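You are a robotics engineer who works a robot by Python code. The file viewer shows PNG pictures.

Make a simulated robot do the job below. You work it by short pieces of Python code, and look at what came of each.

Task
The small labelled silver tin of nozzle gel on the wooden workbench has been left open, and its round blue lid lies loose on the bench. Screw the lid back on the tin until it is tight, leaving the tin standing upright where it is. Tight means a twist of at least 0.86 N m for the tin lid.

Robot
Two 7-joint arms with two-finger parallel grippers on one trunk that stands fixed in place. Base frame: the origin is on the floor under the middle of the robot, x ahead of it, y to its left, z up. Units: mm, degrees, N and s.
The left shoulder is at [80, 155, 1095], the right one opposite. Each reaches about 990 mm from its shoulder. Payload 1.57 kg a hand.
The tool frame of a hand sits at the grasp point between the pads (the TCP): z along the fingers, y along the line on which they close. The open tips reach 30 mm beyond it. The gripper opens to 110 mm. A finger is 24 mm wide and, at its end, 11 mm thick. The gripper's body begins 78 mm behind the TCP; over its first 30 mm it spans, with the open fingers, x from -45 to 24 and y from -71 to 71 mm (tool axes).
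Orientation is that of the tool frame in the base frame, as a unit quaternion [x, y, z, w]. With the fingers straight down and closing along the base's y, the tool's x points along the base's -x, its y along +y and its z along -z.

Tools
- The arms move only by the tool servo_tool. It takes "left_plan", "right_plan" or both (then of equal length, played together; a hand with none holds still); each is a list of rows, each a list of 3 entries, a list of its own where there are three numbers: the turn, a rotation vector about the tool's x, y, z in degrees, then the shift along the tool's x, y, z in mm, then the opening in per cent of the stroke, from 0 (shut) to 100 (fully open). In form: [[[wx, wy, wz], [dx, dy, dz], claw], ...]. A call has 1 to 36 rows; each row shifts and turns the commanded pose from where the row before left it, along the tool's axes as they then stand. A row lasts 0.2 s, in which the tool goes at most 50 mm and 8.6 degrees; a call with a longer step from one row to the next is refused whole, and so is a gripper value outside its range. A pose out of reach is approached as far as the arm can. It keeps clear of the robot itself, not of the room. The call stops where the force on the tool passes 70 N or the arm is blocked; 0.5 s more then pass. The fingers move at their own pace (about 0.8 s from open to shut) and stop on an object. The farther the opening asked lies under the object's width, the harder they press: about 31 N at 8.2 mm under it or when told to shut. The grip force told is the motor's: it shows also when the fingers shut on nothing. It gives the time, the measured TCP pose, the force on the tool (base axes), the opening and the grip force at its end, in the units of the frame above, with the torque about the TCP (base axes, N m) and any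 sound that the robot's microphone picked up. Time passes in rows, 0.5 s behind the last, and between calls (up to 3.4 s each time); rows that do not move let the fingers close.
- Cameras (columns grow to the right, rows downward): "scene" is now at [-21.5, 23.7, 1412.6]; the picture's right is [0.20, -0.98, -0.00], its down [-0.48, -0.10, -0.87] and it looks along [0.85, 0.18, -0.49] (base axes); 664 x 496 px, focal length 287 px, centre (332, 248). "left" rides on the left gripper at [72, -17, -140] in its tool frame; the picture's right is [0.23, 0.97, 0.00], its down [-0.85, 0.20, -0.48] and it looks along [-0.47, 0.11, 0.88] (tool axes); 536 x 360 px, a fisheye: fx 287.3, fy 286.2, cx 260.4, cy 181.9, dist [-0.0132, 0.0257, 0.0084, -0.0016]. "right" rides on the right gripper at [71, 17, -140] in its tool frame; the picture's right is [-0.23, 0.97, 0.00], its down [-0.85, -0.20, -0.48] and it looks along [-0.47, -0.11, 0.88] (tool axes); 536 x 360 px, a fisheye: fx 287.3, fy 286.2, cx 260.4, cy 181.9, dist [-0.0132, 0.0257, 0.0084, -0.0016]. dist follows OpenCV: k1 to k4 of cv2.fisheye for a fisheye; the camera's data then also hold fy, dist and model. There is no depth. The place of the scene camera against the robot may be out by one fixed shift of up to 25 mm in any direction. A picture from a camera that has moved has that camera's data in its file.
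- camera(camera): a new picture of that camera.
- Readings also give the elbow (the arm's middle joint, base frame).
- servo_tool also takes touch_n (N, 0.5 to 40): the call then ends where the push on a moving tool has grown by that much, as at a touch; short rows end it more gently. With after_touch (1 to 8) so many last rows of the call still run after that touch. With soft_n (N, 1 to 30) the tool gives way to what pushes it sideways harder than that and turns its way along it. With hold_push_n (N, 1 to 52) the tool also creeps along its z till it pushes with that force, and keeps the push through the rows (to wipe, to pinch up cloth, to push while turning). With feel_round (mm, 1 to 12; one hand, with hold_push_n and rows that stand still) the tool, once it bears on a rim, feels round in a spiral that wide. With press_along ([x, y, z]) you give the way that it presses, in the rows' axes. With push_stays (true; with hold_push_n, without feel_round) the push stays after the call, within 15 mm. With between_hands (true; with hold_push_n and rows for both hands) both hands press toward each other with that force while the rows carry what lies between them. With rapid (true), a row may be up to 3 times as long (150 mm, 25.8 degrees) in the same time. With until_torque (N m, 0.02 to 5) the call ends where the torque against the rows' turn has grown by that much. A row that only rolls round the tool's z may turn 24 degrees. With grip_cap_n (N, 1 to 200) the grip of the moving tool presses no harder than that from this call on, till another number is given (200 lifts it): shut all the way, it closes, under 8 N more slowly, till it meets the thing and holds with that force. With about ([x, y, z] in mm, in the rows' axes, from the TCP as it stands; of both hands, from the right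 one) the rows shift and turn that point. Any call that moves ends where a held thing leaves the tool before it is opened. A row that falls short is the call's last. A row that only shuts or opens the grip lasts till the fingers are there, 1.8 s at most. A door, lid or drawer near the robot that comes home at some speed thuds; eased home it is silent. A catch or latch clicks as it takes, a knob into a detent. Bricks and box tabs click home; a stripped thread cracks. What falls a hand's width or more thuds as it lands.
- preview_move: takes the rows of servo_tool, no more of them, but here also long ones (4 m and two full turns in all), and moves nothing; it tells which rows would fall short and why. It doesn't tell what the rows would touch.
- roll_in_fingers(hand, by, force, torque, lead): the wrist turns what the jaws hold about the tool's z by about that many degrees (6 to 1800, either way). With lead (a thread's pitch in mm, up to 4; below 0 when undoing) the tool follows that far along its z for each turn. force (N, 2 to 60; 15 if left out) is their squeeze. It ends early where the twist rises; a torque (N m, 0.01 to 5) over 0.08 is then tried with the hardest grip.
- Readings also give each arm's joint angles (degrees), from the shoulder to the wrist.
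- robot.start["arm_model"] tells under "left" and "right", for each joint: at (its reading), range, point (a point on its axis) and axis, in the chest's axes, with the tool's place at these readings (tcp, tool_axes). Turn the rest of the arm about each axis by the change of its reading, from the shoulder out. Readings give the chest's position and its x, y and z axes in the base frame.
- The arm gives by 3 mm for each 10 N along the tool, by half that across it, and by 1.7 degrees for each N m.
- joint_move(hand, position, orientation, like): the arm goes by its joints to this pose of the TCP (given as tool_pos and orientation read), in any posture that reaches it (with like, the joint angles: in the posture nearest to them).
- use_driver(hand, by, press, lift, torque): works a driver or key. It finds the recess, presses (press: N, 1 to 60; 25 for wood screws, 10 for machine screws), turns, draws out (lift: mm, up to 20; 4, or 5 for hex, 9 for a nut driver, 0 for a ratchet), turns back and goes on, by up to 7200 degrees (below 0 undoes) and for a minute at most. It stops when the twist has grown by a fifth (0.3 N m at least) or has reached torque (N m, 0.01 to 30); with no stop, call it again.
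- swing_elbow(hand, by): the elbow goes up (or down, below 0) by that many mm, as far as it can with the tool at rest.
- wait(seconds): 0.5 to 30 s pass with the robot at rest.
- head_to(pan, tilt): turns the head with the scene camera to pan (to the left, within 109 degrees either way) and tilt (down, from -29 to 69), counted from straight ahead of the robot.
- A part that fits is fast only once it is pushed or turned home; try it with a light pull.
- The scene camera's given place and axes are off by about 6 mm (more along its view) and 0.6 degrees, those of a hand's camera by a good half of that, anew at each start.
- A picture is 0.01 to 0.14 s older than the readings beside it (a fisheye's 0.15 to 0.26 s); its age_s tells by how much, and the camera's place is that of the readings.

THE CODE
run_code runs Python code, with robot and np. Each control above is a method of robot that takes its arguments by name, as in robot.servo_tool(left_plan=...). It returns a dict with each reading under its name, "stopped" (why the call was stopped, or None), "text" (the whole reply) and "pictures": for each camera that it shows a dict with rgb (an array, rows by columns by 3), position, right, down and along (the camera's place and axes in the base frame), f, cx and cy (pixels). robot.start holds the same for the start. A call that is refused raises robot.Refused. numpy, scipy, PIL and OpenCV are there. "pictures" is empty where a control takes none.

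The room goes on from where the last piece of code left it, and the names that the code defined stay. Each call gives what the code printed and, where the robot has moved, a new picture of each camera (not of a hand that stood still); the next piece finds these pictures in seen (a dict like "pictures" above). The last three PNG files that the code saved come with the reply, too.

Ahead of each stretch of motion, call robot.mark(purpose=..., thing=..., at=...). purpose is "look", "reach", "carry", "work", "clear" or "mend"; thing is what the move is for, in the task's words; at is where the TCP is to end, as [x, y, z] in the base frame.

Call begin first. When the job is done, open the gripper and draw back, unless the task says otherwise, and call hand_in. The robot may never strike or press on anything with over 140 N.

Request:
begin()

```text
The code runs in /workdir/runs/start0.
time_s: 0.0
left_tool_pos: [463.6, 217.5, 1164.1]
left_orientation: [0.0, 1.0, 0.0, -0.002]
left_force: [0.6, -0.3, 0.3]
left_wrist_torque: [0.02, -0.01, 0.0]
left_finger_gap: 109.9
left_grasp_force: 0.0
left_joint angles: [-0.5, 0.1, -2.3, 108.2, -9.7, 71.6, 1.3]
left_elbow: [121.3, 217.8, 1483.5]
right_tool_pos: [462.9, -219.5, 1181.0]
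right_orientation: [0.0, 1.0, 0.0, 0.0]
right_force: [0.9, 0.6, 0.1]
right_wrist_torque: [-0.01, 0.0, 0.03]
right_finger_gap: 110.1
right_grasp_force: 0.1
right_joint angles: [-1.2, -0.5, -2.8, 106.0, -9.5, 74.4, 1.0]
right_elbow: [118.7, -215.5, 1479.2]
chest position: [82.7, -0.6, 1093.4]
chest axes: [[1.0, -0.0002, -0.0023], [0.0002, 1.0, 0.0], [0.0023, 0.0, 1.0]]
head pan, tilt: [11.6, 29.3]
at 0 s; pictures: scene, right, left
```

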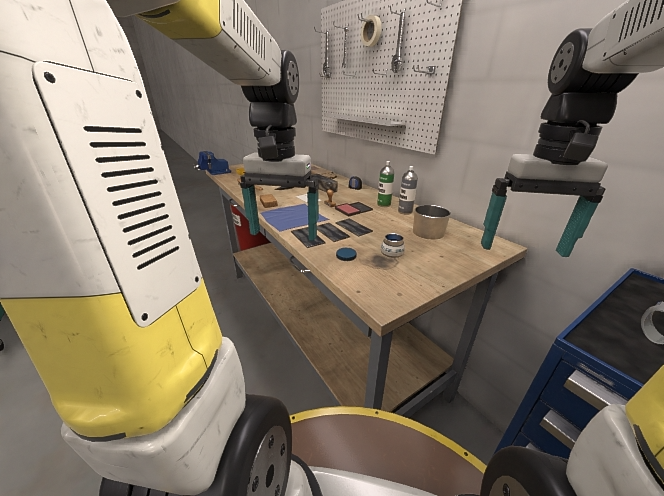

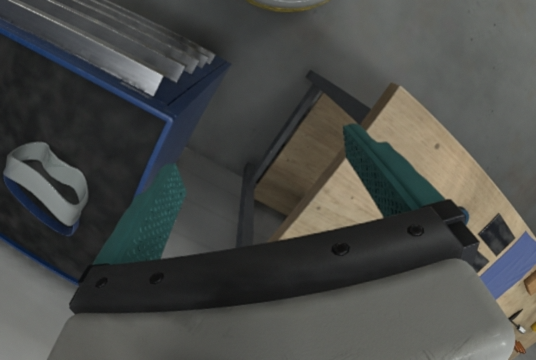

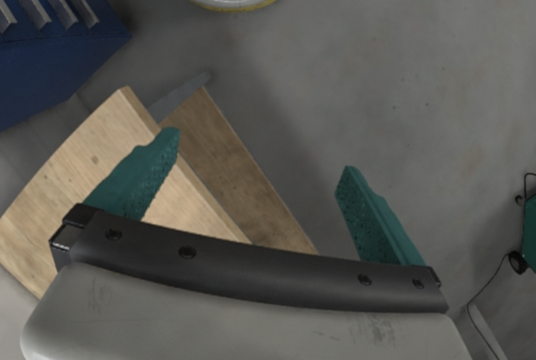

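```python
from PIL import Image
import cv2, json
S=robot.start
print(S.keys())
for k,p in S['pictures'].items():
    print(k,{a:(b if a!='rgb' else b.shape) for a,b in p.items()})
print(S['arm_model'])
def crop(p,box,s,name):
    im=Image.fromarray(p['rgb']).crop(box)
    im=im.resize((im.width*s,im.height*s),Image.BICUBIC); im.save(name)
crop(S['pictures']['scene'],(310,190,470,300),7,'a.png')
crop(S['pictures']['scene'],(180,130,560,420),3,'b.png')
```

```text
dict_keys(['stopped', 'text', 'time_s', 'left_tool_pos', 'left_orientation', 'left_force', 'left_wrist_torque', 'left_finger_gap', 'left_grasp_force', 'left_joint angles', 'left_elbow', 'right_tool_pos', 'right_orientation', 'right_force', 'right_wrist_torque', 'right_finger_gap', 'right_grasp_force', 'right_joint angles', 'right_elbow', 'chest position', 'chest axes', 'head pan, tilt', 'pictures', 'arm_model'])
scene {'position': array([ -21.5,   23.7, 1412.6]), 'right': array([ 2.012e-01, -9.795e-01, -5.000e-04]), 'down': array([-0.4814, -0.0985, -0.871 ]), 'along': array([ 0.8531,  0.1755, -0.4913]), 'f': 286.7, 'cx': 332.0, 'cy': 248.0, 'age_s': 0.104, 'rgb': (496, 664, 3)}
right {'position': array([ 392.9, -202.9, 1322.4]), 'right': array([2.263e-01, 9.741e-01, 2.000e-04]), 'down': array([ 0.8558, -0.199 ,  0.4777]), 'along': array([ 0.4653, -0.108 , -0.8786]), 'f': 287.3, 'cx': 260.4, 'cy': 181.9, 'fy': 286.2, 'dist': array([-0.0132,  0.0257,  0.0084, -0.0016]), 'model': 'fisheye', 'age_s': 0.23, 'rgb': (360, 536, 3)}
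left {'position': array([ 394.6,  200.3, 1305.3]), 'right': array([-2.274e-01,  9.738e-01, -8.000e-04]), 'down': array([0.8552, 0.2   , 0.478 ]), 'along': array([ 0.4657,  0.108 , -0.8783]), 'f': 287.3, 'cx': 260.4, 'cy': 181.9, 'fy': 286.2, 'dist': array([-0.0132,  0.0257,  0.0084, -0.0016]), 'model': 'fisheye', 'age_s': 0.191, 'rgb': (360, 536, 3)}
{'left': {'at': [-0.54, 0.09, -2.31, 108.2, -9.65, 71.59, 1.25], 'range': [[-129.0, 129.0], [-84.0, 118.0], [-147.0, 147.0], [2.0, 147.0], [-164.0, 164.0], [-115.0, 115.0], [-172.0, 172.0]], 'point': [[-2.2, 131.1, -147.8], [-2.6, 155.0, 0.3], [-2.7, 173.7, 116.5], [35.6, 218.6, 387.3], [153.3, 222.5, 388.7], [378.0, 217.5, 314.8], [378.2, 217.5, 244.8]], 'axis': [[-0.0023, 0.1593, 0.9872], [0.0098, 0.9872, -0.1593], [0.0008, -0.1593, -0.9872], [-0.0306, 0.9868, -0.1592], [-0.9498, 0.0209, 0.3122], [0.0221, 0.9998, 0.0001], [-0.0038, 0.0, 1.0]], 'slides': [False, False, False, False, False, False, False], 'tcp': [378.9, 217.5, 71.8], 'tool_axes': [[-1.0, 0.0002, -0.0038], [0.0002, 1.0, 0.0], [0.0038, 0.0, -1.0]]}, 'right': {'at': [-1.17, -0.49, -2.76, 105.97, -9.54, 74.4, 0.98], 'range': [[-129.0, 129.0], [-84.0, 118.0], [-147.0, 147.0], [2.0, 147.0], [-164.0, 164.0], [-115.0, 115.0], [-172.0, 172.0]], 'point': [[-2.2, -131.1, -147.8], [-2.6, -155.0, 0.3], [-3.8, -173.8, 116.5], [31.7, -218.7, 387.7], [149.2, -223.0, 394.8], [377.2, -219.2, 332.0], [377.4, -219.2, 262.0]], 'axis': [[0.0023, 0.1593, -0.9872], [-0.0208, 0.987, 0.1592], [-0.0108, -0.1595, 0.9871], [0.0273, 0.9868, 0.1597], [0.964, 0.0163, -0.2655], [-0.017, 0.9999, 0.0], [0.0036, 0.0, -1.0]], 'slides': [False, False, False, False, False, False, False], 'tcp': [378.0, -219.2, 89.0], 'tool_axes': [[-1.0, 0.0002, -0.0036], [0.0002, 1.0, 0.0], [0.0036, 0.0, -1.0]]}}
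at 0 s; pictures: a.png, b.png
```

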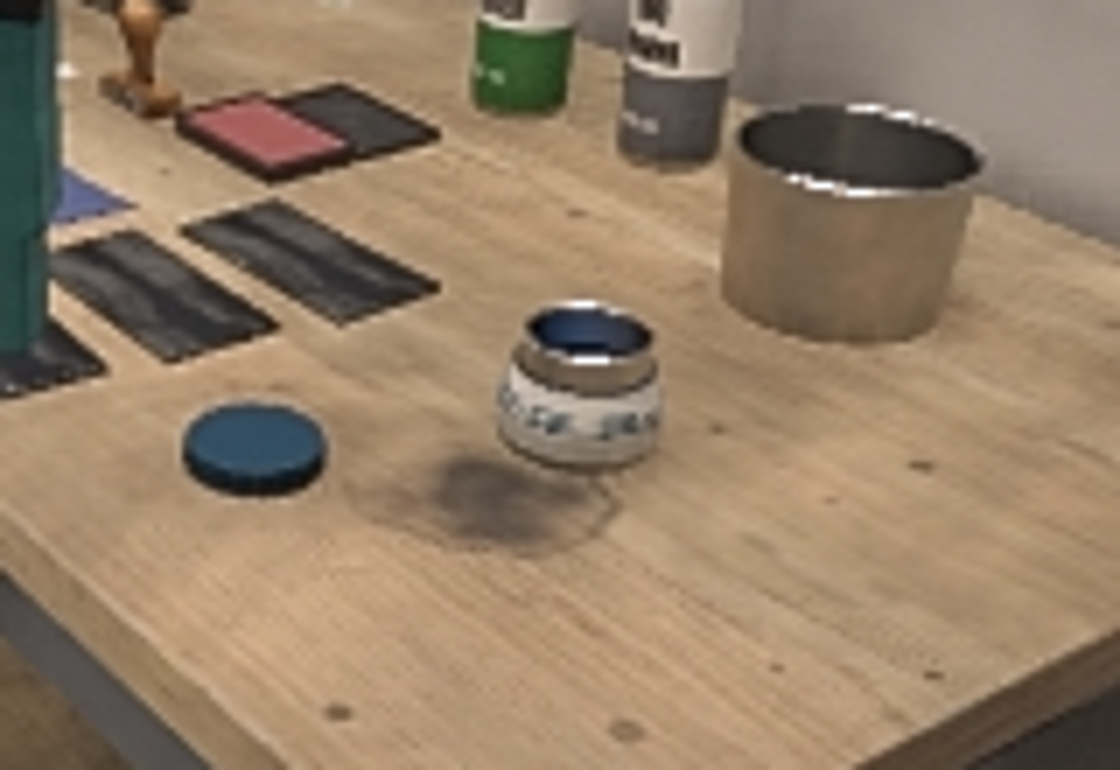

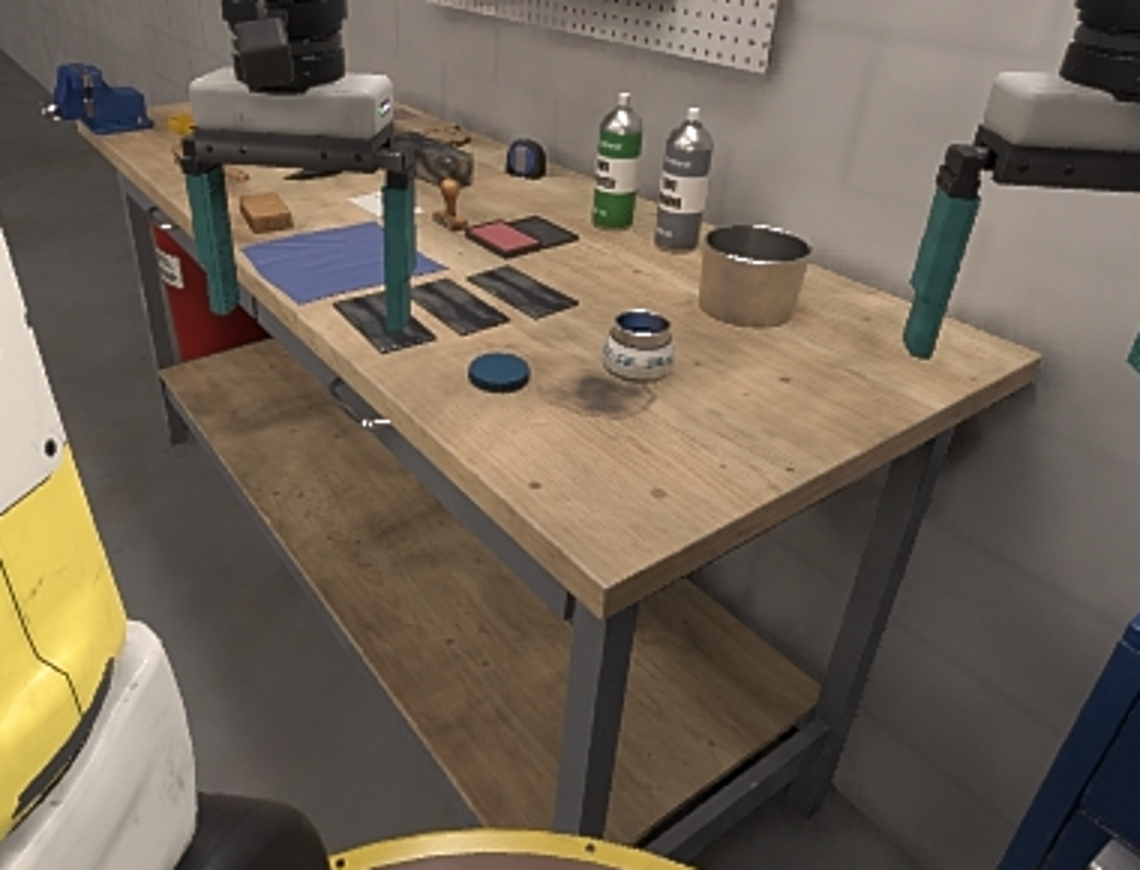

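```python
from scipy.spatial.transform import Rotation as Rot
def ray(p,u,v):
    if p.get('model')=='fisheye':
        K=np.array([[p['f'],0,p['cx']],[0,p['fy'],p['cy']],[0,0,1.]])
        x,y=cv2.fisheye.undistortPoints(np.array([[[u,v]]],float),K,np.array(p['dist'],float))[0,0]
    else:
        x=(u-p['cx'])/p['f']; y=(v-p['cy'])/p['f']
    d=x*np.array(p['right'])+y*np.array(p['down'])+np.array(p['along'])
    return np.array(p['position'],float),d/np.linalg.norm(d)
def proj(p,X):
    X=np.atleast_2d(X)-np.array(p['position'])
    c=np.stack([X@p['right'],X@p['down'],X@p['along']],1)
    if p.get('model')=='fisheye':
        r=np.hypot(c[:,0],c[:,1]); th=np.arctan2(r,c[:,2]); k=p['dist']
        td=th*(1+k[0]*th**2+k[1]*th**4+k[2]*th**6+k[3]*th**8)
        return np.stack([p['cx']+p['f']*td*c[:,0]/r,p['cy']+p['fy']*td*c[:,1]/r],1)
    return np.stack([p['cx']+p['f']*c[:,0]/c[:,2],p['cy']+p['f']*c[:,1]/c[:,2]],1)
def tri(rs):
    A=np.zeros((3,3));b=np.zeros(3)
    for o,d in rs:
        M=np.eye(3)-np.outer(d,d);A+=M;b+=M@o
    X=np.linalg.solve(A,b)
    return X,[np.linalg.norm(np.cross(X-o,d)) for o,d in rs]
def onz(p,u,v,z):
    o,d=ray(p,u,v); return o+d*(z-o[2])/d[2]
P0=S['pictures']
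print(tri([ray(P0['scene'],381.5,325.5),ray(P0['right'],394,83),ray(P0['left'],127,86)]))
print(tri([ray(P0['right'],394,83),ray(P0['left'],127,86)]))
crop(P0['right'],(340,50,536,300),4,'a.png')
crop(P0['left'],(0,50,200,300),4,'b.png')
crop(P0['scene'],(350,280,420,350),10,'c.png')
```

```text
(array([501.47592871,   5.43910684, 891.56137444]), [np.float64(14.549832577040574), np.float64(13.649060237939237), np.float64(8.39868407763083)])
(array([501.1470676 ,   3.07221537, 867.7236063 ]), [np.float64(1.5617090200077162), np.float64(1.5617090200074801)])
at 0 s; pictures: a.png, b.png, c.png
```

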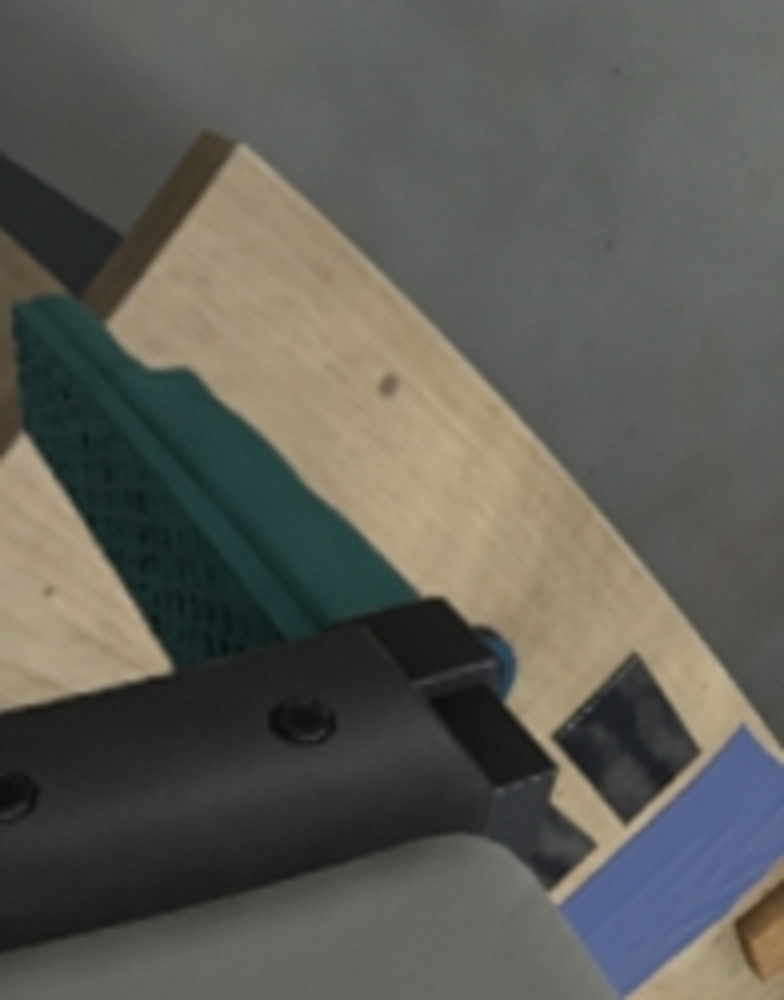

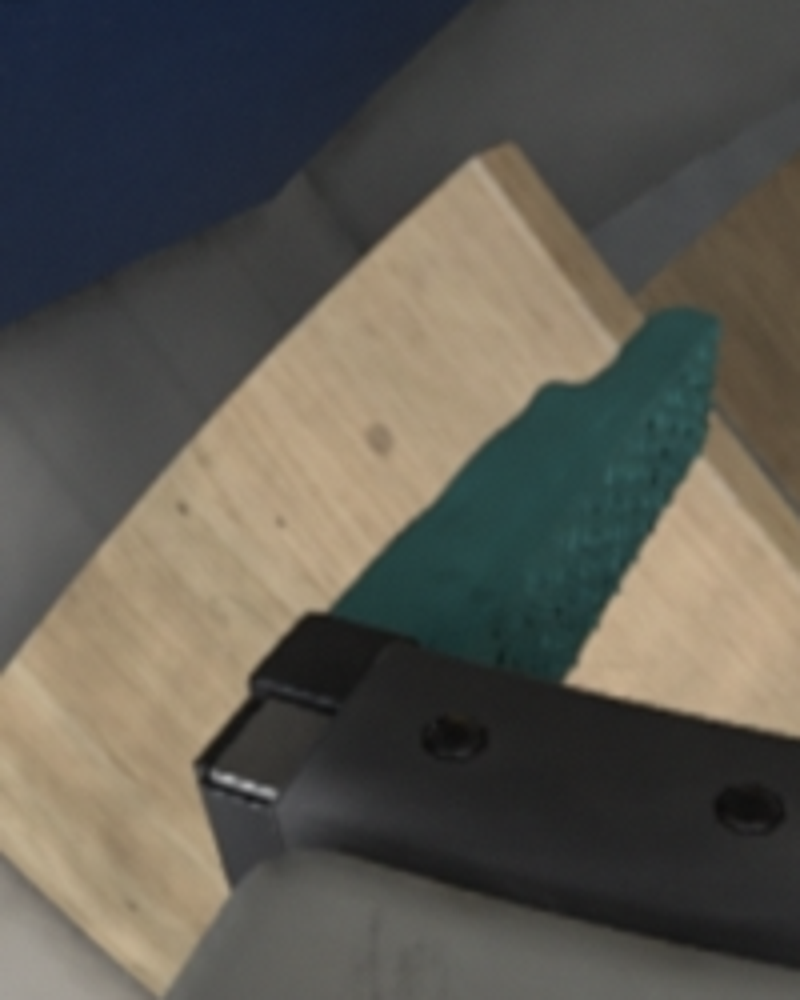

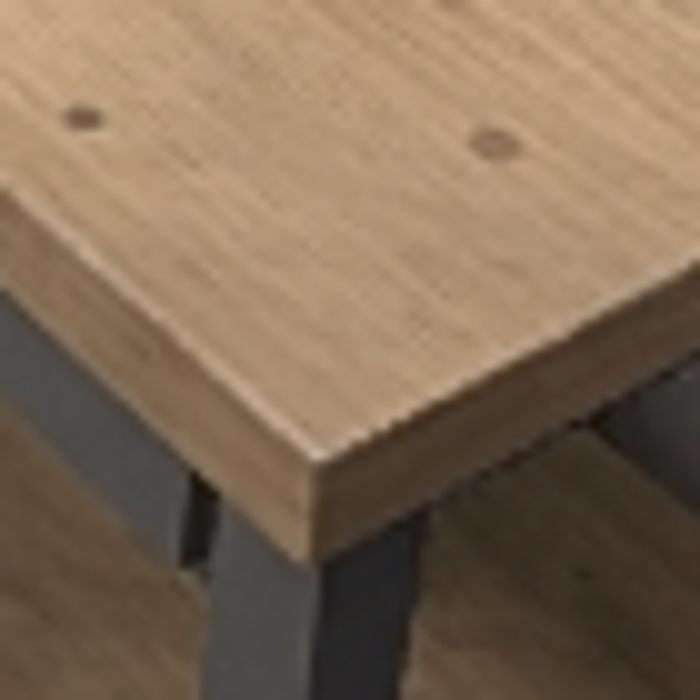

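```python
X,e=tri([ray(P0['right'],399.8,85.5),ray(P0['left'],118.5,88.8)]);print(X,e)
X2,e=tri([ray(P0['right'],351.6,197.2),ray(P0['left'],69.8,180)]);print(X2,e)
X3,e=tri([ray(P0['right'],351.6,197.2),ray(P0['left'],45.2,176.8)]);print(X3,e)
for z in (895,900,905):
  print(z)
  print('corner',onz(P0['scene'],381.3,325.7,z))
  print('knot1',onz(P0['scene'],358,291.3,z),onz(P0['right'],436.6,145.7,z))
  print('knot2',onz(P0['scene'],399,294,z),onz(P0['left'],94.3,159.5,z))
  print('knot3',onz(P0['scene'],443,286,z),onz(P0['left'],45.2,176.8,z),onz(P0['right'],351.6,197.2,z))
  print('sheet',onz(P0['scene'],307,247.5,z),onz(P0['right'],498.5,212.7,z))
  print('lid top',onz(P0['scene'],310+255/7-.5,190+438/7-.5,z+13),onz(P0['scene'],310+183/7-.5,190+440/7-.5,z+13),onz(P0['scene'],310+328/7-.5,190+440/7-.5,z+13))
  print('tin base front',onz(P0['scene'],310+580/7-.5,190+472/7-.5,z))
```

```text
[500.48210646   0.92042553 894.96579911] [np.float64(1.8471037055318913), np.float64(1.8471037055318897)]
[ 687.44652424 -102.09611536  897.54237128] [np.float64(1.414067237744833), np.float64(1.414067237744954)]
[ 651.24319252 -114.96405478  953.29318626] [np.float64(3.245729358851654), np.float64(3.2457293588514844)]
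895
corner [517.29740365   9.73495216 895.        ]
knot1 [642.14125658  83.35951005 895.        ] [618.52303696  72.85356242 895.        ]
knot2 [653.31932657 -33.05458607 895.        ] [634.86065531 -43.90232543 895.        ]
knot3 [ 718.04512725 -161.17351353  895.        ] [ 698.44670126 -168.98394617  895.        ] [ 687.48211243 -101.72498156  895.        ]
sheet [862.48007255 299.63716727 895.        ] [831.37826378 283.27465741 895.        ]
lid top [836.07925452 150.44247166 908.        ] [826.93547898 185.27546449 908.        ] [841.41217198 114.49143486 908.        ]
tin base front [857.38546821 -10.01489414 895.        ]
900
corner [512.09263738   9.86985409 900.        ]
knot1 [635.73050255  82.78320103 900.        ] [615.88355361  69.62761995 900.        ]
knot2 [646.80059274 -32.50633852 900.        ] [631.93278966 -40.92642577 900.        ]
knot3 [ 710.90114418 -159.38764111  900.        ] [ 694.74396301 -164.48377622  900.        ] [ 684.03590147 -102.90859197  900.        ]
sheet [853.94085237 296.97162276 900.        ] [826.24866312 277.58707368 900.        ]
lid top [827.58164003 149.18660095 913.        ] [818.52846868 183.67443927 913.        ] [832.86171447 113.59179718 913.        ]
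tin base front [848.89546175  -9.6892093  900.        ]
905
corner [506.88787112  10.00475602 905.        ]
knot1 [629.31974853  82.20689201 905.        ] [613.24407025  66.40167748 905.        ]
knot2 [640.2818589  -31.95809097 905.        ] [629.00492401 -37.95052612 905.        ]
knot3 [ 703.75716111 -157.60176868  905.        ] [ 691.04122475 -159.98360627  905.        ] [ 680.58969052 -104.09220239  905.        ]
sheet [845.4016322  294.30607826 905.        ] [821.11906247 271.89948994 905.        ]
lid top [819.08402554 147.93073025 918.        ] [810.12145839 182.07341406 918.        ] [824.31125696 112.6921595  918.        ]
tin base front [840.4054553   -9.36352447 905.        ]
at 0 s; pictures: none, as the robot has not moved
```

```python
from scipy.optimize import least_squares
pics=[robot.camera(camera='scene')['pictures']['scene'] for i in range(6)]
sc=dict(pics[0]); sc['rgb']=np.mean([p['rgb'] for p in pics],0).astype(np.uint8)
print({a:b for a,b in sc.items() if a!='rgb'})
crop(sc,(375,225,415,265),24,'a.png')
crop(sc,(326,235,366,275),24,'b.png')
crop(sc,(230,150,380,260),7,'c.png')
```

```text
{'position': array([ -21.5,   23.7, 1412.6]), 'right': array([ 2.012e-01, -9.795e-01, -5.000e-04]), 'down': array([-0.4814, -0.0985, -0.871 ]), 'along': array([ 0.8531,  0.1755, -0.4913]), 'f': 286.7, 'cx': 332.0, 'cy': 248.0, 'age_s': 0.104}
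at 0 s; pictures: a.png, b.png, c.png
```

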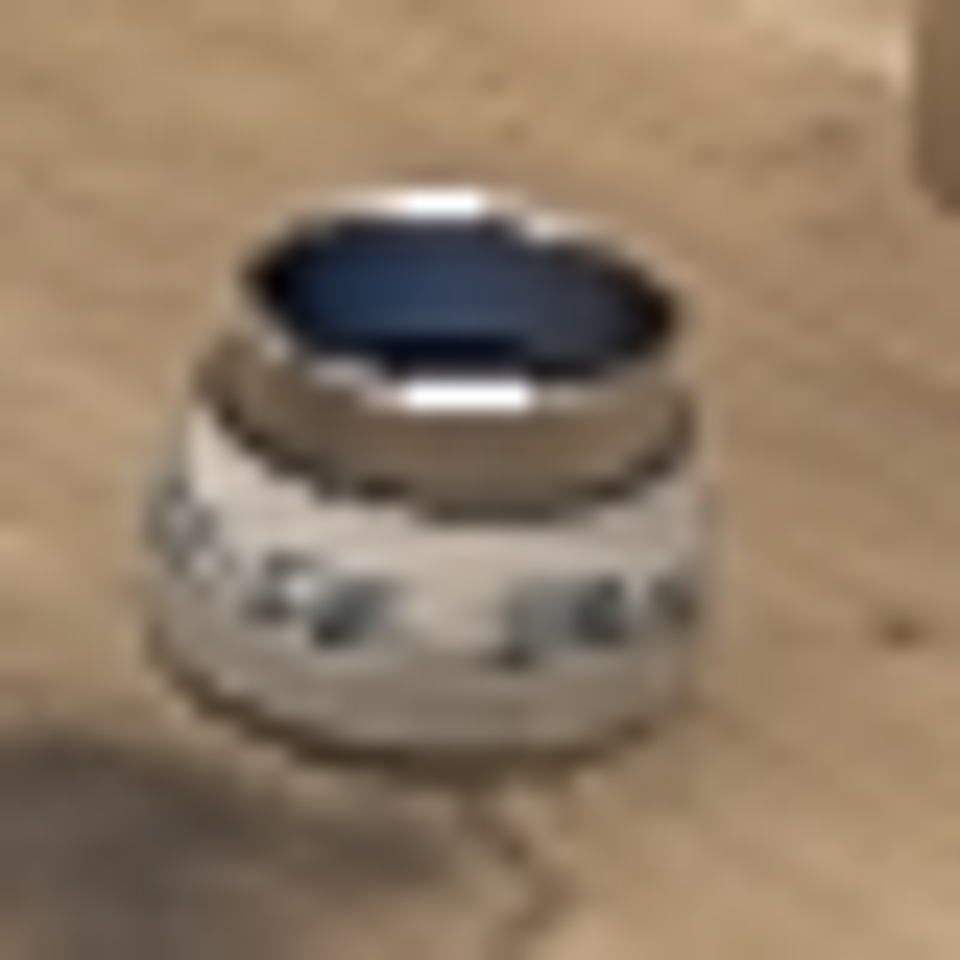

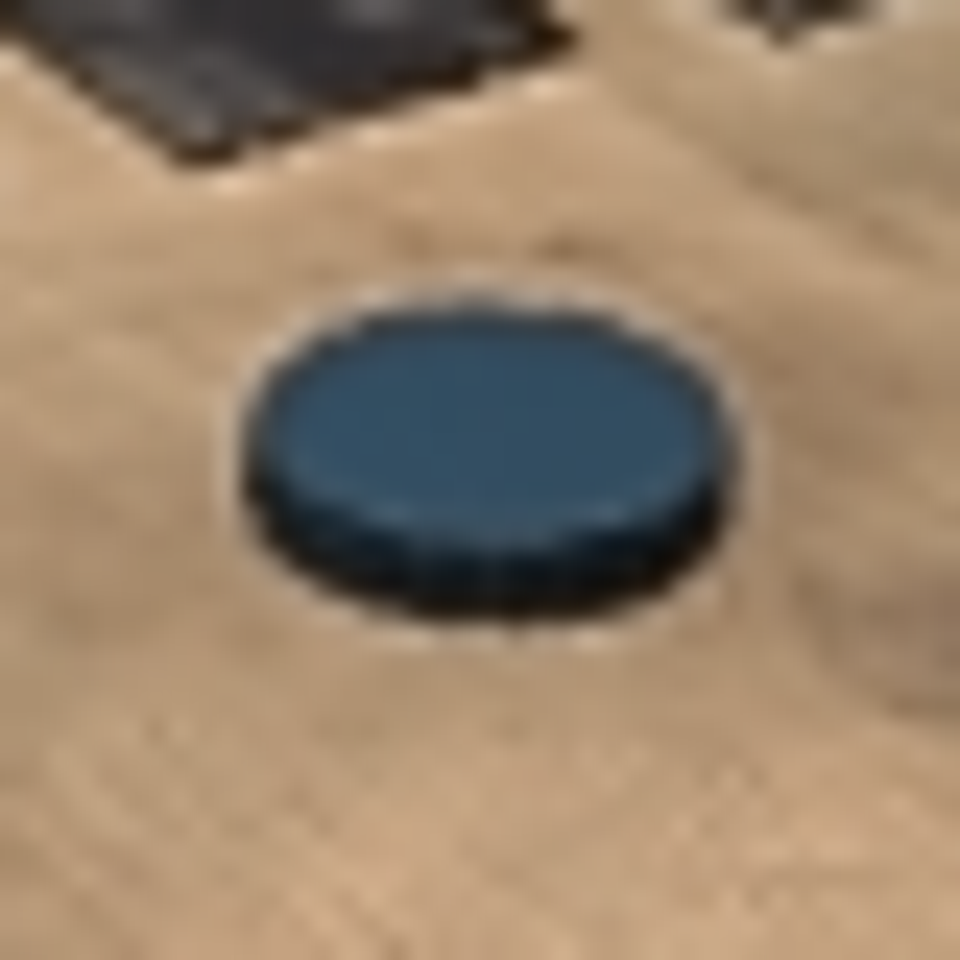

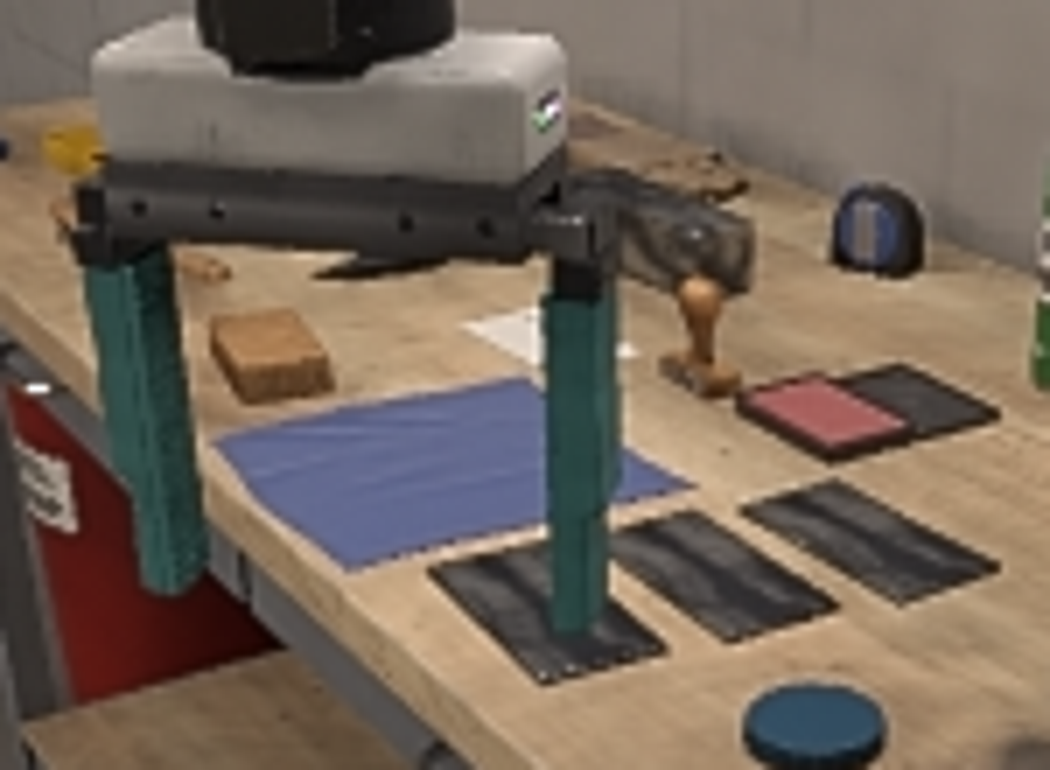

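```python
def adj(p,v):
    q=dict(p); Rm=Rot.from_rotvec(np.radians(v[3:6])).as_matrix()
    q['position']=np.array(p['position'])+v[:3]
    for k in ('right','down','along'): q[k]=Rm@np.array(p[k])
    return q
obs=[ {'scene':(381.7,326.2),'right':(399.8,85.5),'left':(118.5,88.8)},
 {'scene':(358.4,291.8),'right':(436.6,145.7)},
 {'scene':(399.5,294.4),'left':(94.3,159.5)},
 {'scene':(443.4,286.4),'left':(45.2,176.8)},
 {'scene':(421,285.3),'left':(69.8,180),'right':(351.6,197.2)},
 {'scene':(230+542/7,150+686/7),'right':(498.5,212.7)},
 {'scene':(230+669/7,150+651/7),'right':(340+553/4-.5,50+737/4-.5)},
 {'scene':(230+427/7,150+570/7),'right':(340+700/4-.5,50+754/4-.5)},
 {'scene':(230+346/7,150+571/7),'right':(340+744/4-.5,50+724/4-.5)},
]
tips=[((455,157,1134),(312.6,240.4)),((455,278,1134),(252.9,234.9)),((455,-159,1151),(180+920/3,130+358/3))]
def res(x):
    cams={'scene':adj(P0['scene'],x[0:6]),'left':adj(P0['left'],x[6:12]),'right':adj(P0['right'],x[12:18])}
    r=list(x[0:3]/14)+list(x[3:6]/.4)+list(x[6:9]/2.2)+list(x[9:12]/.25)+list(x[12:15]/2.2)+list(x[15:18]/.25)
    for i,o in enumerate(obs):
        X=np.r_[x[19+2*i:21+2*i],x[18]]
        for c,uv in o.items(): r+=list((proj(cams[c],X)[0]-uv)/.5)
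    for X,uv in tips: r+=list((proj(cams['scene'],np.array(X))[0]-uv)/1.5)
    return np.array(r)
x0=np.r_[np.zeros(18),896,np.concatenate([onz(P0['scene'],*o['scene'],896)[:2] for o in obs])]
f=least_squares(res,x0); print(f.x[:19].round(2),f.cost); print(res(f.x)[-6:])
scv=f.x[:6]; ZB=f.x[18]; sca=adj(sc,scv)
T=lambda a,b:(375+a/24,225+b/24); L=lambda a,b:(326+a/24,235+b/24)
print('lid front bottom',onz(sca,*L(490,625),ZB))
for h in (10,12,14): print(h,[onz(sca,*L(*a),ZB+h).round(1) for a in [(490,550),(485,300),(240,440),(740,440)]])
print('tin front bottom',onz(sca,*T(460,785),ZB),onz(sca,*T(145,620),ZB),onz(sca,*T(705,660),ZB))
for h in (45,50,55,60): print(h,[onz(sca,*T(*a),ZB+h).round(1) for a in [(480,405),(445,190),(232,285),(690,320)]])
```

```text
[-2.990e+00 -5.080e+00 -1.373e+01 -1.700e-01 -1.000e-02 -8.000e-02
 -9.600e-01  3.700e-01 -7.300e-01  1.000e-01  1.700e-01  1.100e-01
  8.100e-01  3.800e-01 -1.600e-01  2.000e-02  3.000e-02 -1.600e-01
  8.940e+02] 3.8141073623192843
[-0.78463472  0.29709122  0.7234972   0.16041327 -0.27799228  0.20502022]
lid front bottom [775.49254632 131.71374923 893.99523196]
10 [array([778.9, 132.5, 904. ]), array([848.3, 144.3, 904. ]), array([801.2, 171.9, 904. ]), array([815.6, 102.5, 904. ])]
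12 [array([775.6, 132.1, 906. ]), array([844.8, 143.8, 906. ]), array([797.9, 171.3, 906. ]), array([812.2, 102.2, 906. ])]
14 [array([772.4, 131.6, 908. ]), array([841.2, 143.3, 908. ]), array([794.5, 170.6, 908. ]), array([808.9, 101.9, 908. ])]
tin front bottom [829.37583365 -23.11978094 893.99523196] [867.27718831  22.88413476 893.99523196] [872.15197121 -57.50974692 893.99523196]
45 [array([858.9, -20.6, 939. ]), array([927.3, -14.7, 939. ]), array([889.2,  15.3, 939. ]), array([891.6, -50.1, 939. ])]
50 [array([849.3, -20.2, 944. ]), array([917. , -14.3, 944. ]), array([879.3,  15.4, 944. ]), array([881.6, -49.4, 944. ])]
55 [array([839.7, -19.8, 949. ]), array([906.6, -13.9, 949. ]), array([869.4,  15.4, 949. ]), array([871.7, -48.6, 949. ])]
60 [array([830.1, -19.4, 954. ]), array([896.3, -13.6, 954. ]), array([859.4,  15.4, 954. ]), array([861.7, -47.9, 954. ])]
at 0 s; pictures: none, as the robot has not moved
```

```python
def Rhe(psi,e,up=False):
    p,e=np.radians([psi,e]); z=np.array([np.cos(e)*np.cos(p),np.cos(e)*np.sin(p),-np.sin(e)])
    y=np.array([-np.sin(p),np.cos(p),0])*(-1 if up else 1)
    return Rot.from_matrix(np.c_[np.cross(y,z),y,z])
def pose(r,h): return np.array(r[h+'_tool_pos'],float),Rot.from_quat(r[h+'_orientation'])
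def rows_from(p0,R0,seq):
    rows=[]
    for p,R,c in seq:
        rows.append([np.degrees((R0.inv()*R).as_rotvec()).tolist(),R0.inv().apply(p-p0).tolist(),float(c)]); p0,R0=p,R
    return rows
def ease(n):
    t=np.arange(1,n+1)/n; return 0.5-0.5*np.cos(np.pi*t)
def line(p0,R0,p1,R1,n,c0,c1=None,via=None):
    c1=c0 if c1 is None else c1; rv=(R0.inv()*R1).as_rotvec(); out=[]
    for s in ease(n):
        p=p0+(p1-p0)*s if via is None else (1-s)**2*p0+2*s*(1-s)*via+s*s*p1
        out.append((p,R0*Rot.from_rotvec(rv*s),c0+(c1-c0)*s))
    return out
pL,RL=pose(S,'left'); pR,RR=pose(S,'right')
TIN=np.array([870,-17.]); LID=np.array([810,138.])
print('pot',onz(sca,431,238.5,ZB),'far corner',onz(sca,527,249.5,ZB))
print(robot.preview_move(left_plan=rows_from(pL,RL,line(pL,RL,np.r_[TIN,975],Rhe(0,90),6,100)))['text'])
seq=[]
R=Rhe(30,60); seq+=line(pL,RL,np.r_[TIN,946]-R.apply([0,0,24]),R,6,100)
for psi in range(20,-81,-10):
    R=Rhe(psi,60); seq.append((np.r_[TIN,946]-R.apply([0,0,24]),R,100))
r=robot.preview_move(left_plan=rows_from(pL,RL,seq)); print(r['text'])
R=Rhe(65,23,True); g=np.r_[TIN,914]-R.apply([0,0,16])
seq=line(pR,RR,g-R.apply([0,0,100]),R,26,100); seq+=line(seq[-1][0],R,g,R,5,100)
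r=robot.preview_move(right_plan=rows_from(pR,RR,seq)); print(r['text']); print(r.keys())
```

```text
pot [1001.10028149 -158.64271554  893.99523196] far corner [ 982.95789169 -485.82984214  893.99523196]
left hand would fall short: row 5, 6 (row 5: the arm is stretched; short by 58.0 mm and 0.0 degrees; no clear posture reaches the last pose from here)
left hand would fall short: row 17 (row 17: the arm is stretched; short by 5.0 mm and 12.0 degrees; no clear posture reaches the last pose from here; it does with the tool turned by [4.0, -26.0, 15.0] degrees about the base axes)
every row is in reach
dict_keys(['stopped', 'text', 'every row is in reach', 'pictures'])
at 0 s; pictures: scene
```

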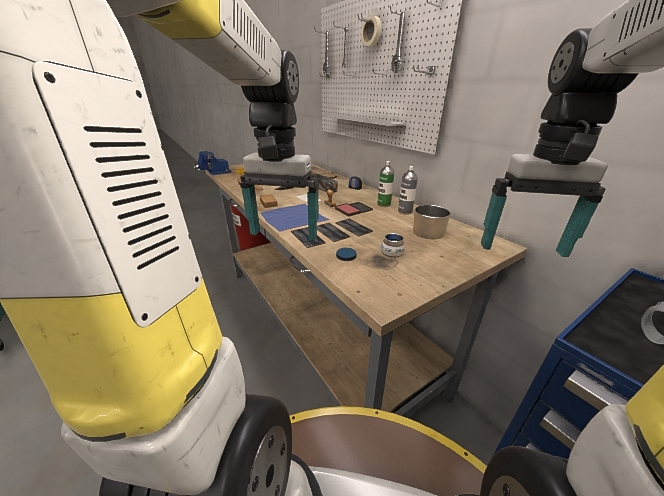

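```python
RLg=Rhe(25,60); gL=np.r_[LID,ZB+7]-RLg.apply([0,0,24]); preL=gL-RLg.apply([0,0,75])
RRg=Rhe(65,23,True); gR=np.r_[TIN,ZB+20]-RRg.apply([0,0,16]); preR=gR-RRg.apply([0,0,100])
n=27
lp=rows_from(pL,RL,line(pL,RL,preL,RLg,n,100,88,via=preL-RLg.apply([0,0,130])))
rp=rows_from(pR,RR,line(pR,RR,preR,RRg,n,100,via=preR-RRg.apply([0,0,130])+[-30,0,40]))
print(max(np.linalg.norm(a[0]) for a in rp),max(np.linalg.norm(a[1]) for a in rp+lp),preL,preR)
pv=robot.preview_move(left_plan=lp,right_plan=rp); print(pv['text'])
if 'every row' in pv['text']:
    robot.mark(purpose='reach',thing='blue lid (left hand) and tin of nozzle gel (right hand)',at=preL.tolist())
    r=robot.servo_tool(left_plan=lp,right_plan=rp); print(r['text'])
```

```text
7.370622253503886 27.06434504807835 [765.13776454 117.08039604 986.73174694] [ 824.87342931 -113.77424314  959.32004287]
every row is in reach
time_s: 6.5
left_tool_pos: [765.9, 116.5, 989.7]
left_orientation: [-0.208, 0.943, 0.057, 0.254]
left_force: [0.6, -0.6, 0.2]
left_wrist_torque: [0.03, -0.02, 0.0]
left_finger_gap: 97.1
left_grasp_force: 0.1
left_joint angles: [-20.9, 41.1, -15.9, 87.9, -30.0, 31.2, 56.7]
left_elbow: [350.8, 108.5, 1378.8]
right_tool_pos: [825.0, -113.8, 961.0]
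right_orientation: [0.703, 0.449, 0.465, -0.296]
right_force: [0.6, -1.2, 0.3]
right_wrist_torque: [-0.01, 0.03, -0.01]
right_finger_gap: 110.1
right_grasp_force: 0.1
right_joint angles: [16.7, 60.4, 4.9, 65.0, 65.5, 60.6, 59.5]
right_elbow: [426.9, -280.5, 1238.5]
left joints allow a turn about the tool's z of: [250.0, -180.0]
right joints allow a turn about the tool's z of: [110.0, -290.0]
chest position: [85.4, -0.5, 1094.3]
chest axes: [[1.0, 0.0, -0.0041], [0.0, 1.0, 0.0006], [0.0041, -0.0006, 1.0]]
head pan, tilt: [11.6, 29.3]
at 7 s; pictures: scene, right, left
```

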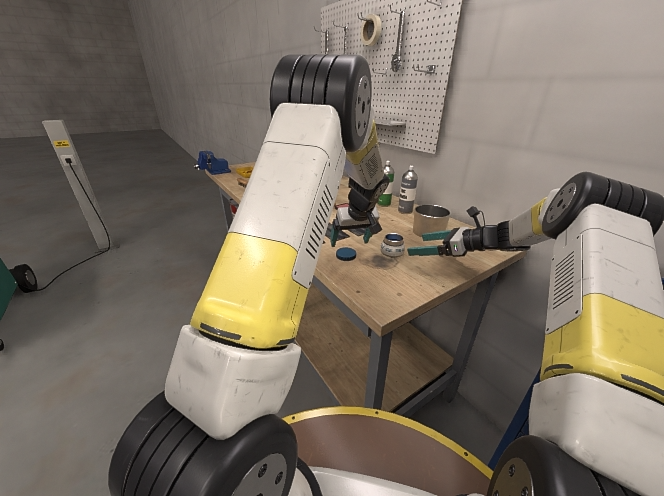

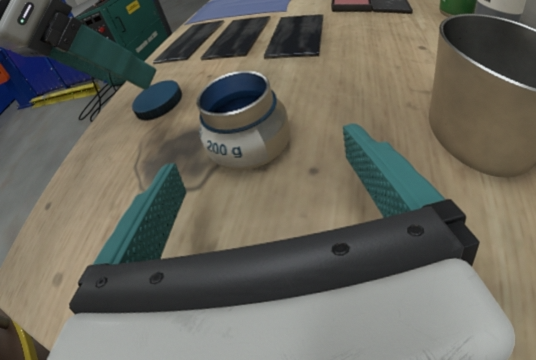

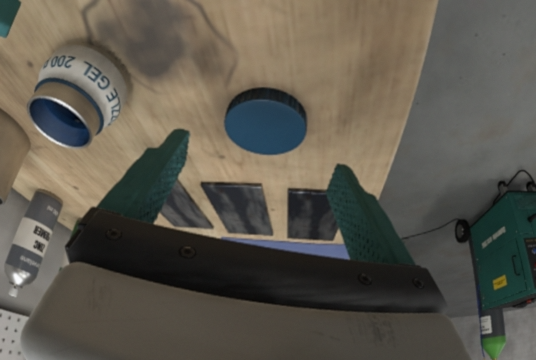

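```python
def grab(c,n=4):
    rs=[robot.camera(camera=c) for i in range(n)]
    ps=[q['pictures'][c] for q in rs]
    p=dict(ps[-1]); p['rgb']=np.mean([q['rgb'] for q in ps],0).round().astype(np.uint8); return p
q=robot.camera(camera='left'); print(q['text'])
L1,R1,S1=grab('left'),grab('right'),grab('scene')
print(L1['position'],r['pictures'].get('left',{}).get('position'),R1['position'])
crop(R1,(120,55,310,180),6,'a.png')
crop(L1,(10,30,150,160),7,'b.png')
crop(L1,(210,75,320,165),8,'c.png')
```

```text
taken
[ 653.4   44.7 1075.4] None [ 797.4 -211.3 1082. ]
at 7 s; pictures: a.png, b.png, c.png
```

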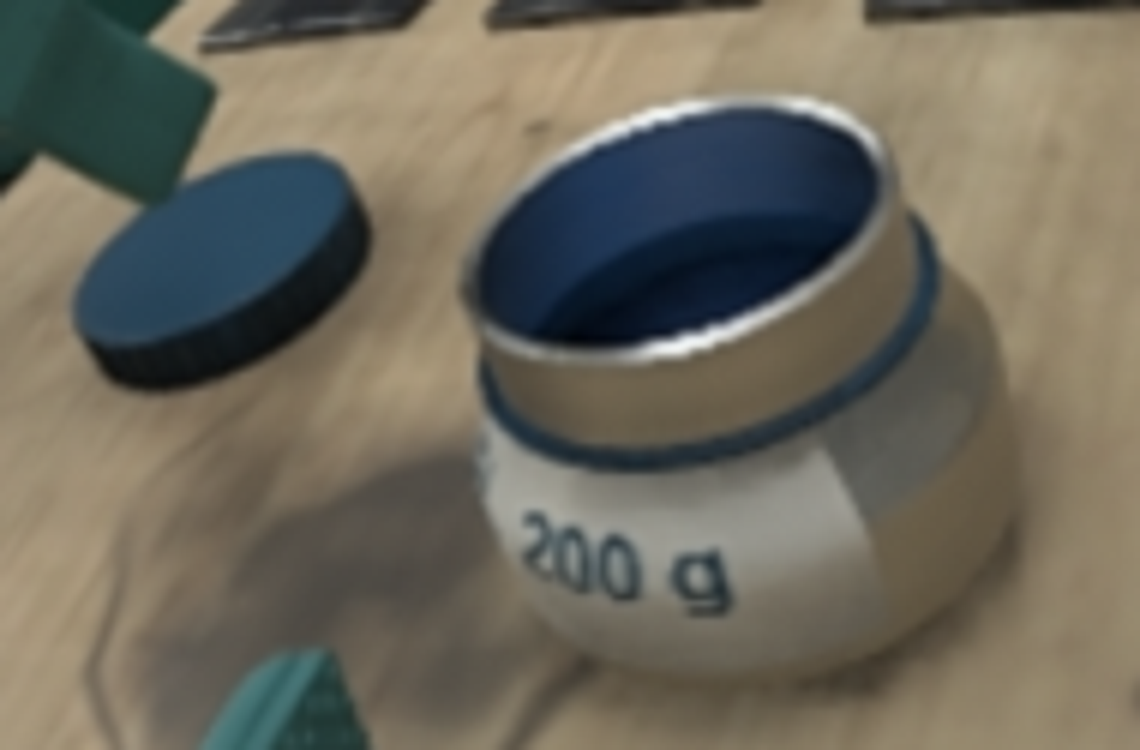

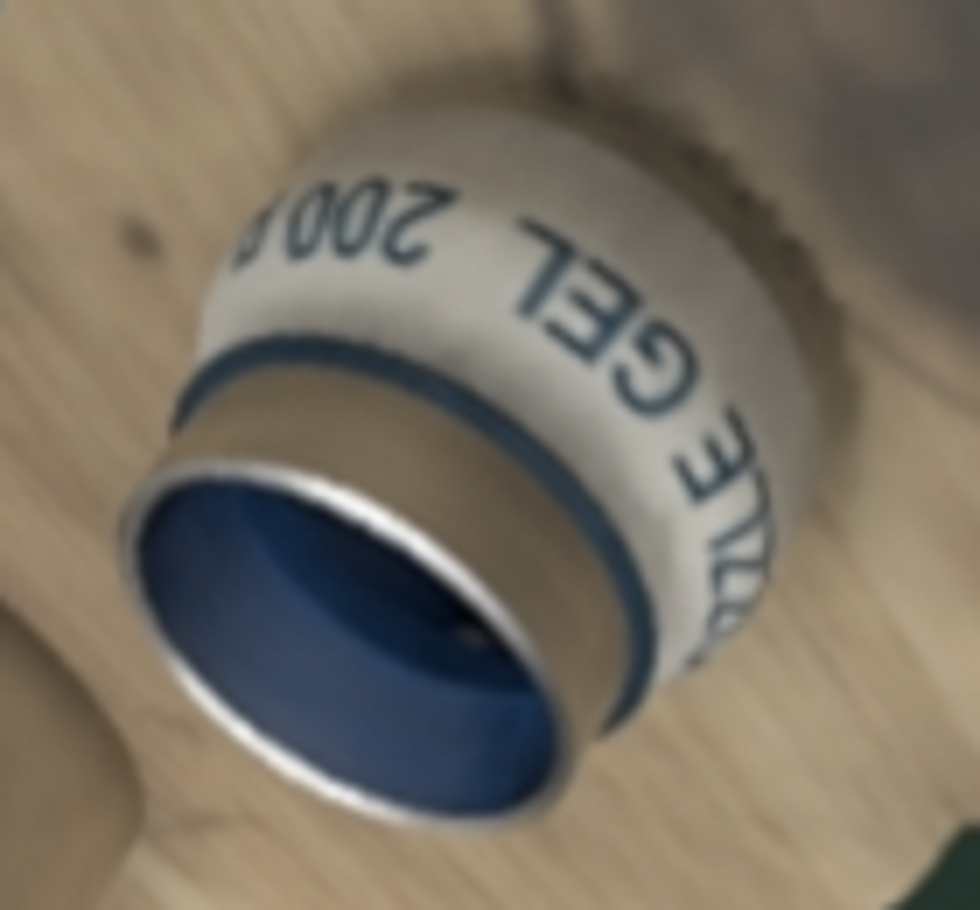

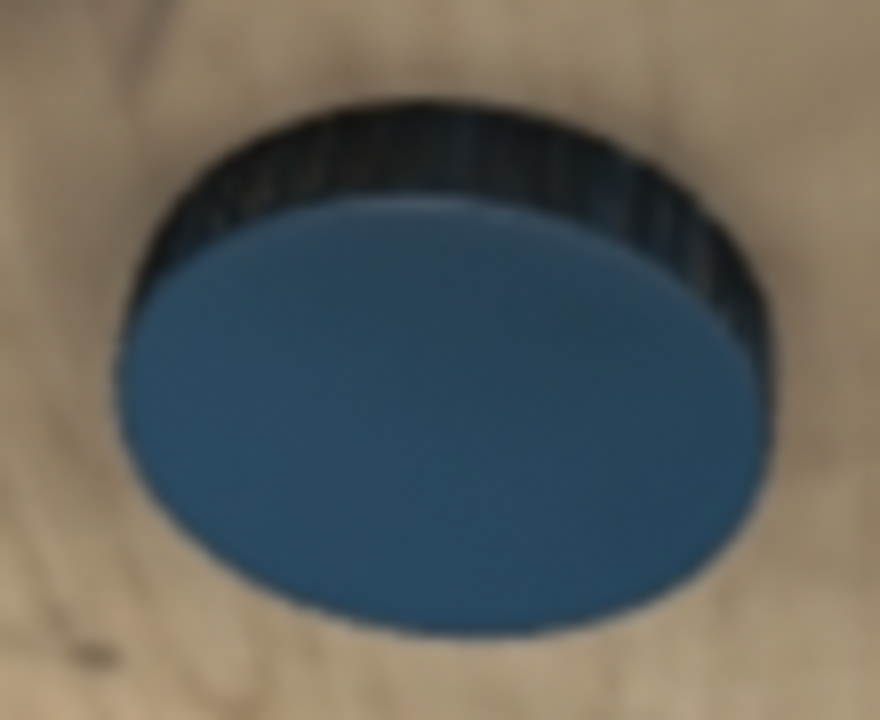

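```python
crop(R1,(130,0,380,230),5,'a.png')
crop(L1,(120,110,380,260),5,'b.png')
crop(R1,(60,10,180,110),9,'c.png')
```

```text
at 7 s; pictures: a.png, b.png, c.png
```

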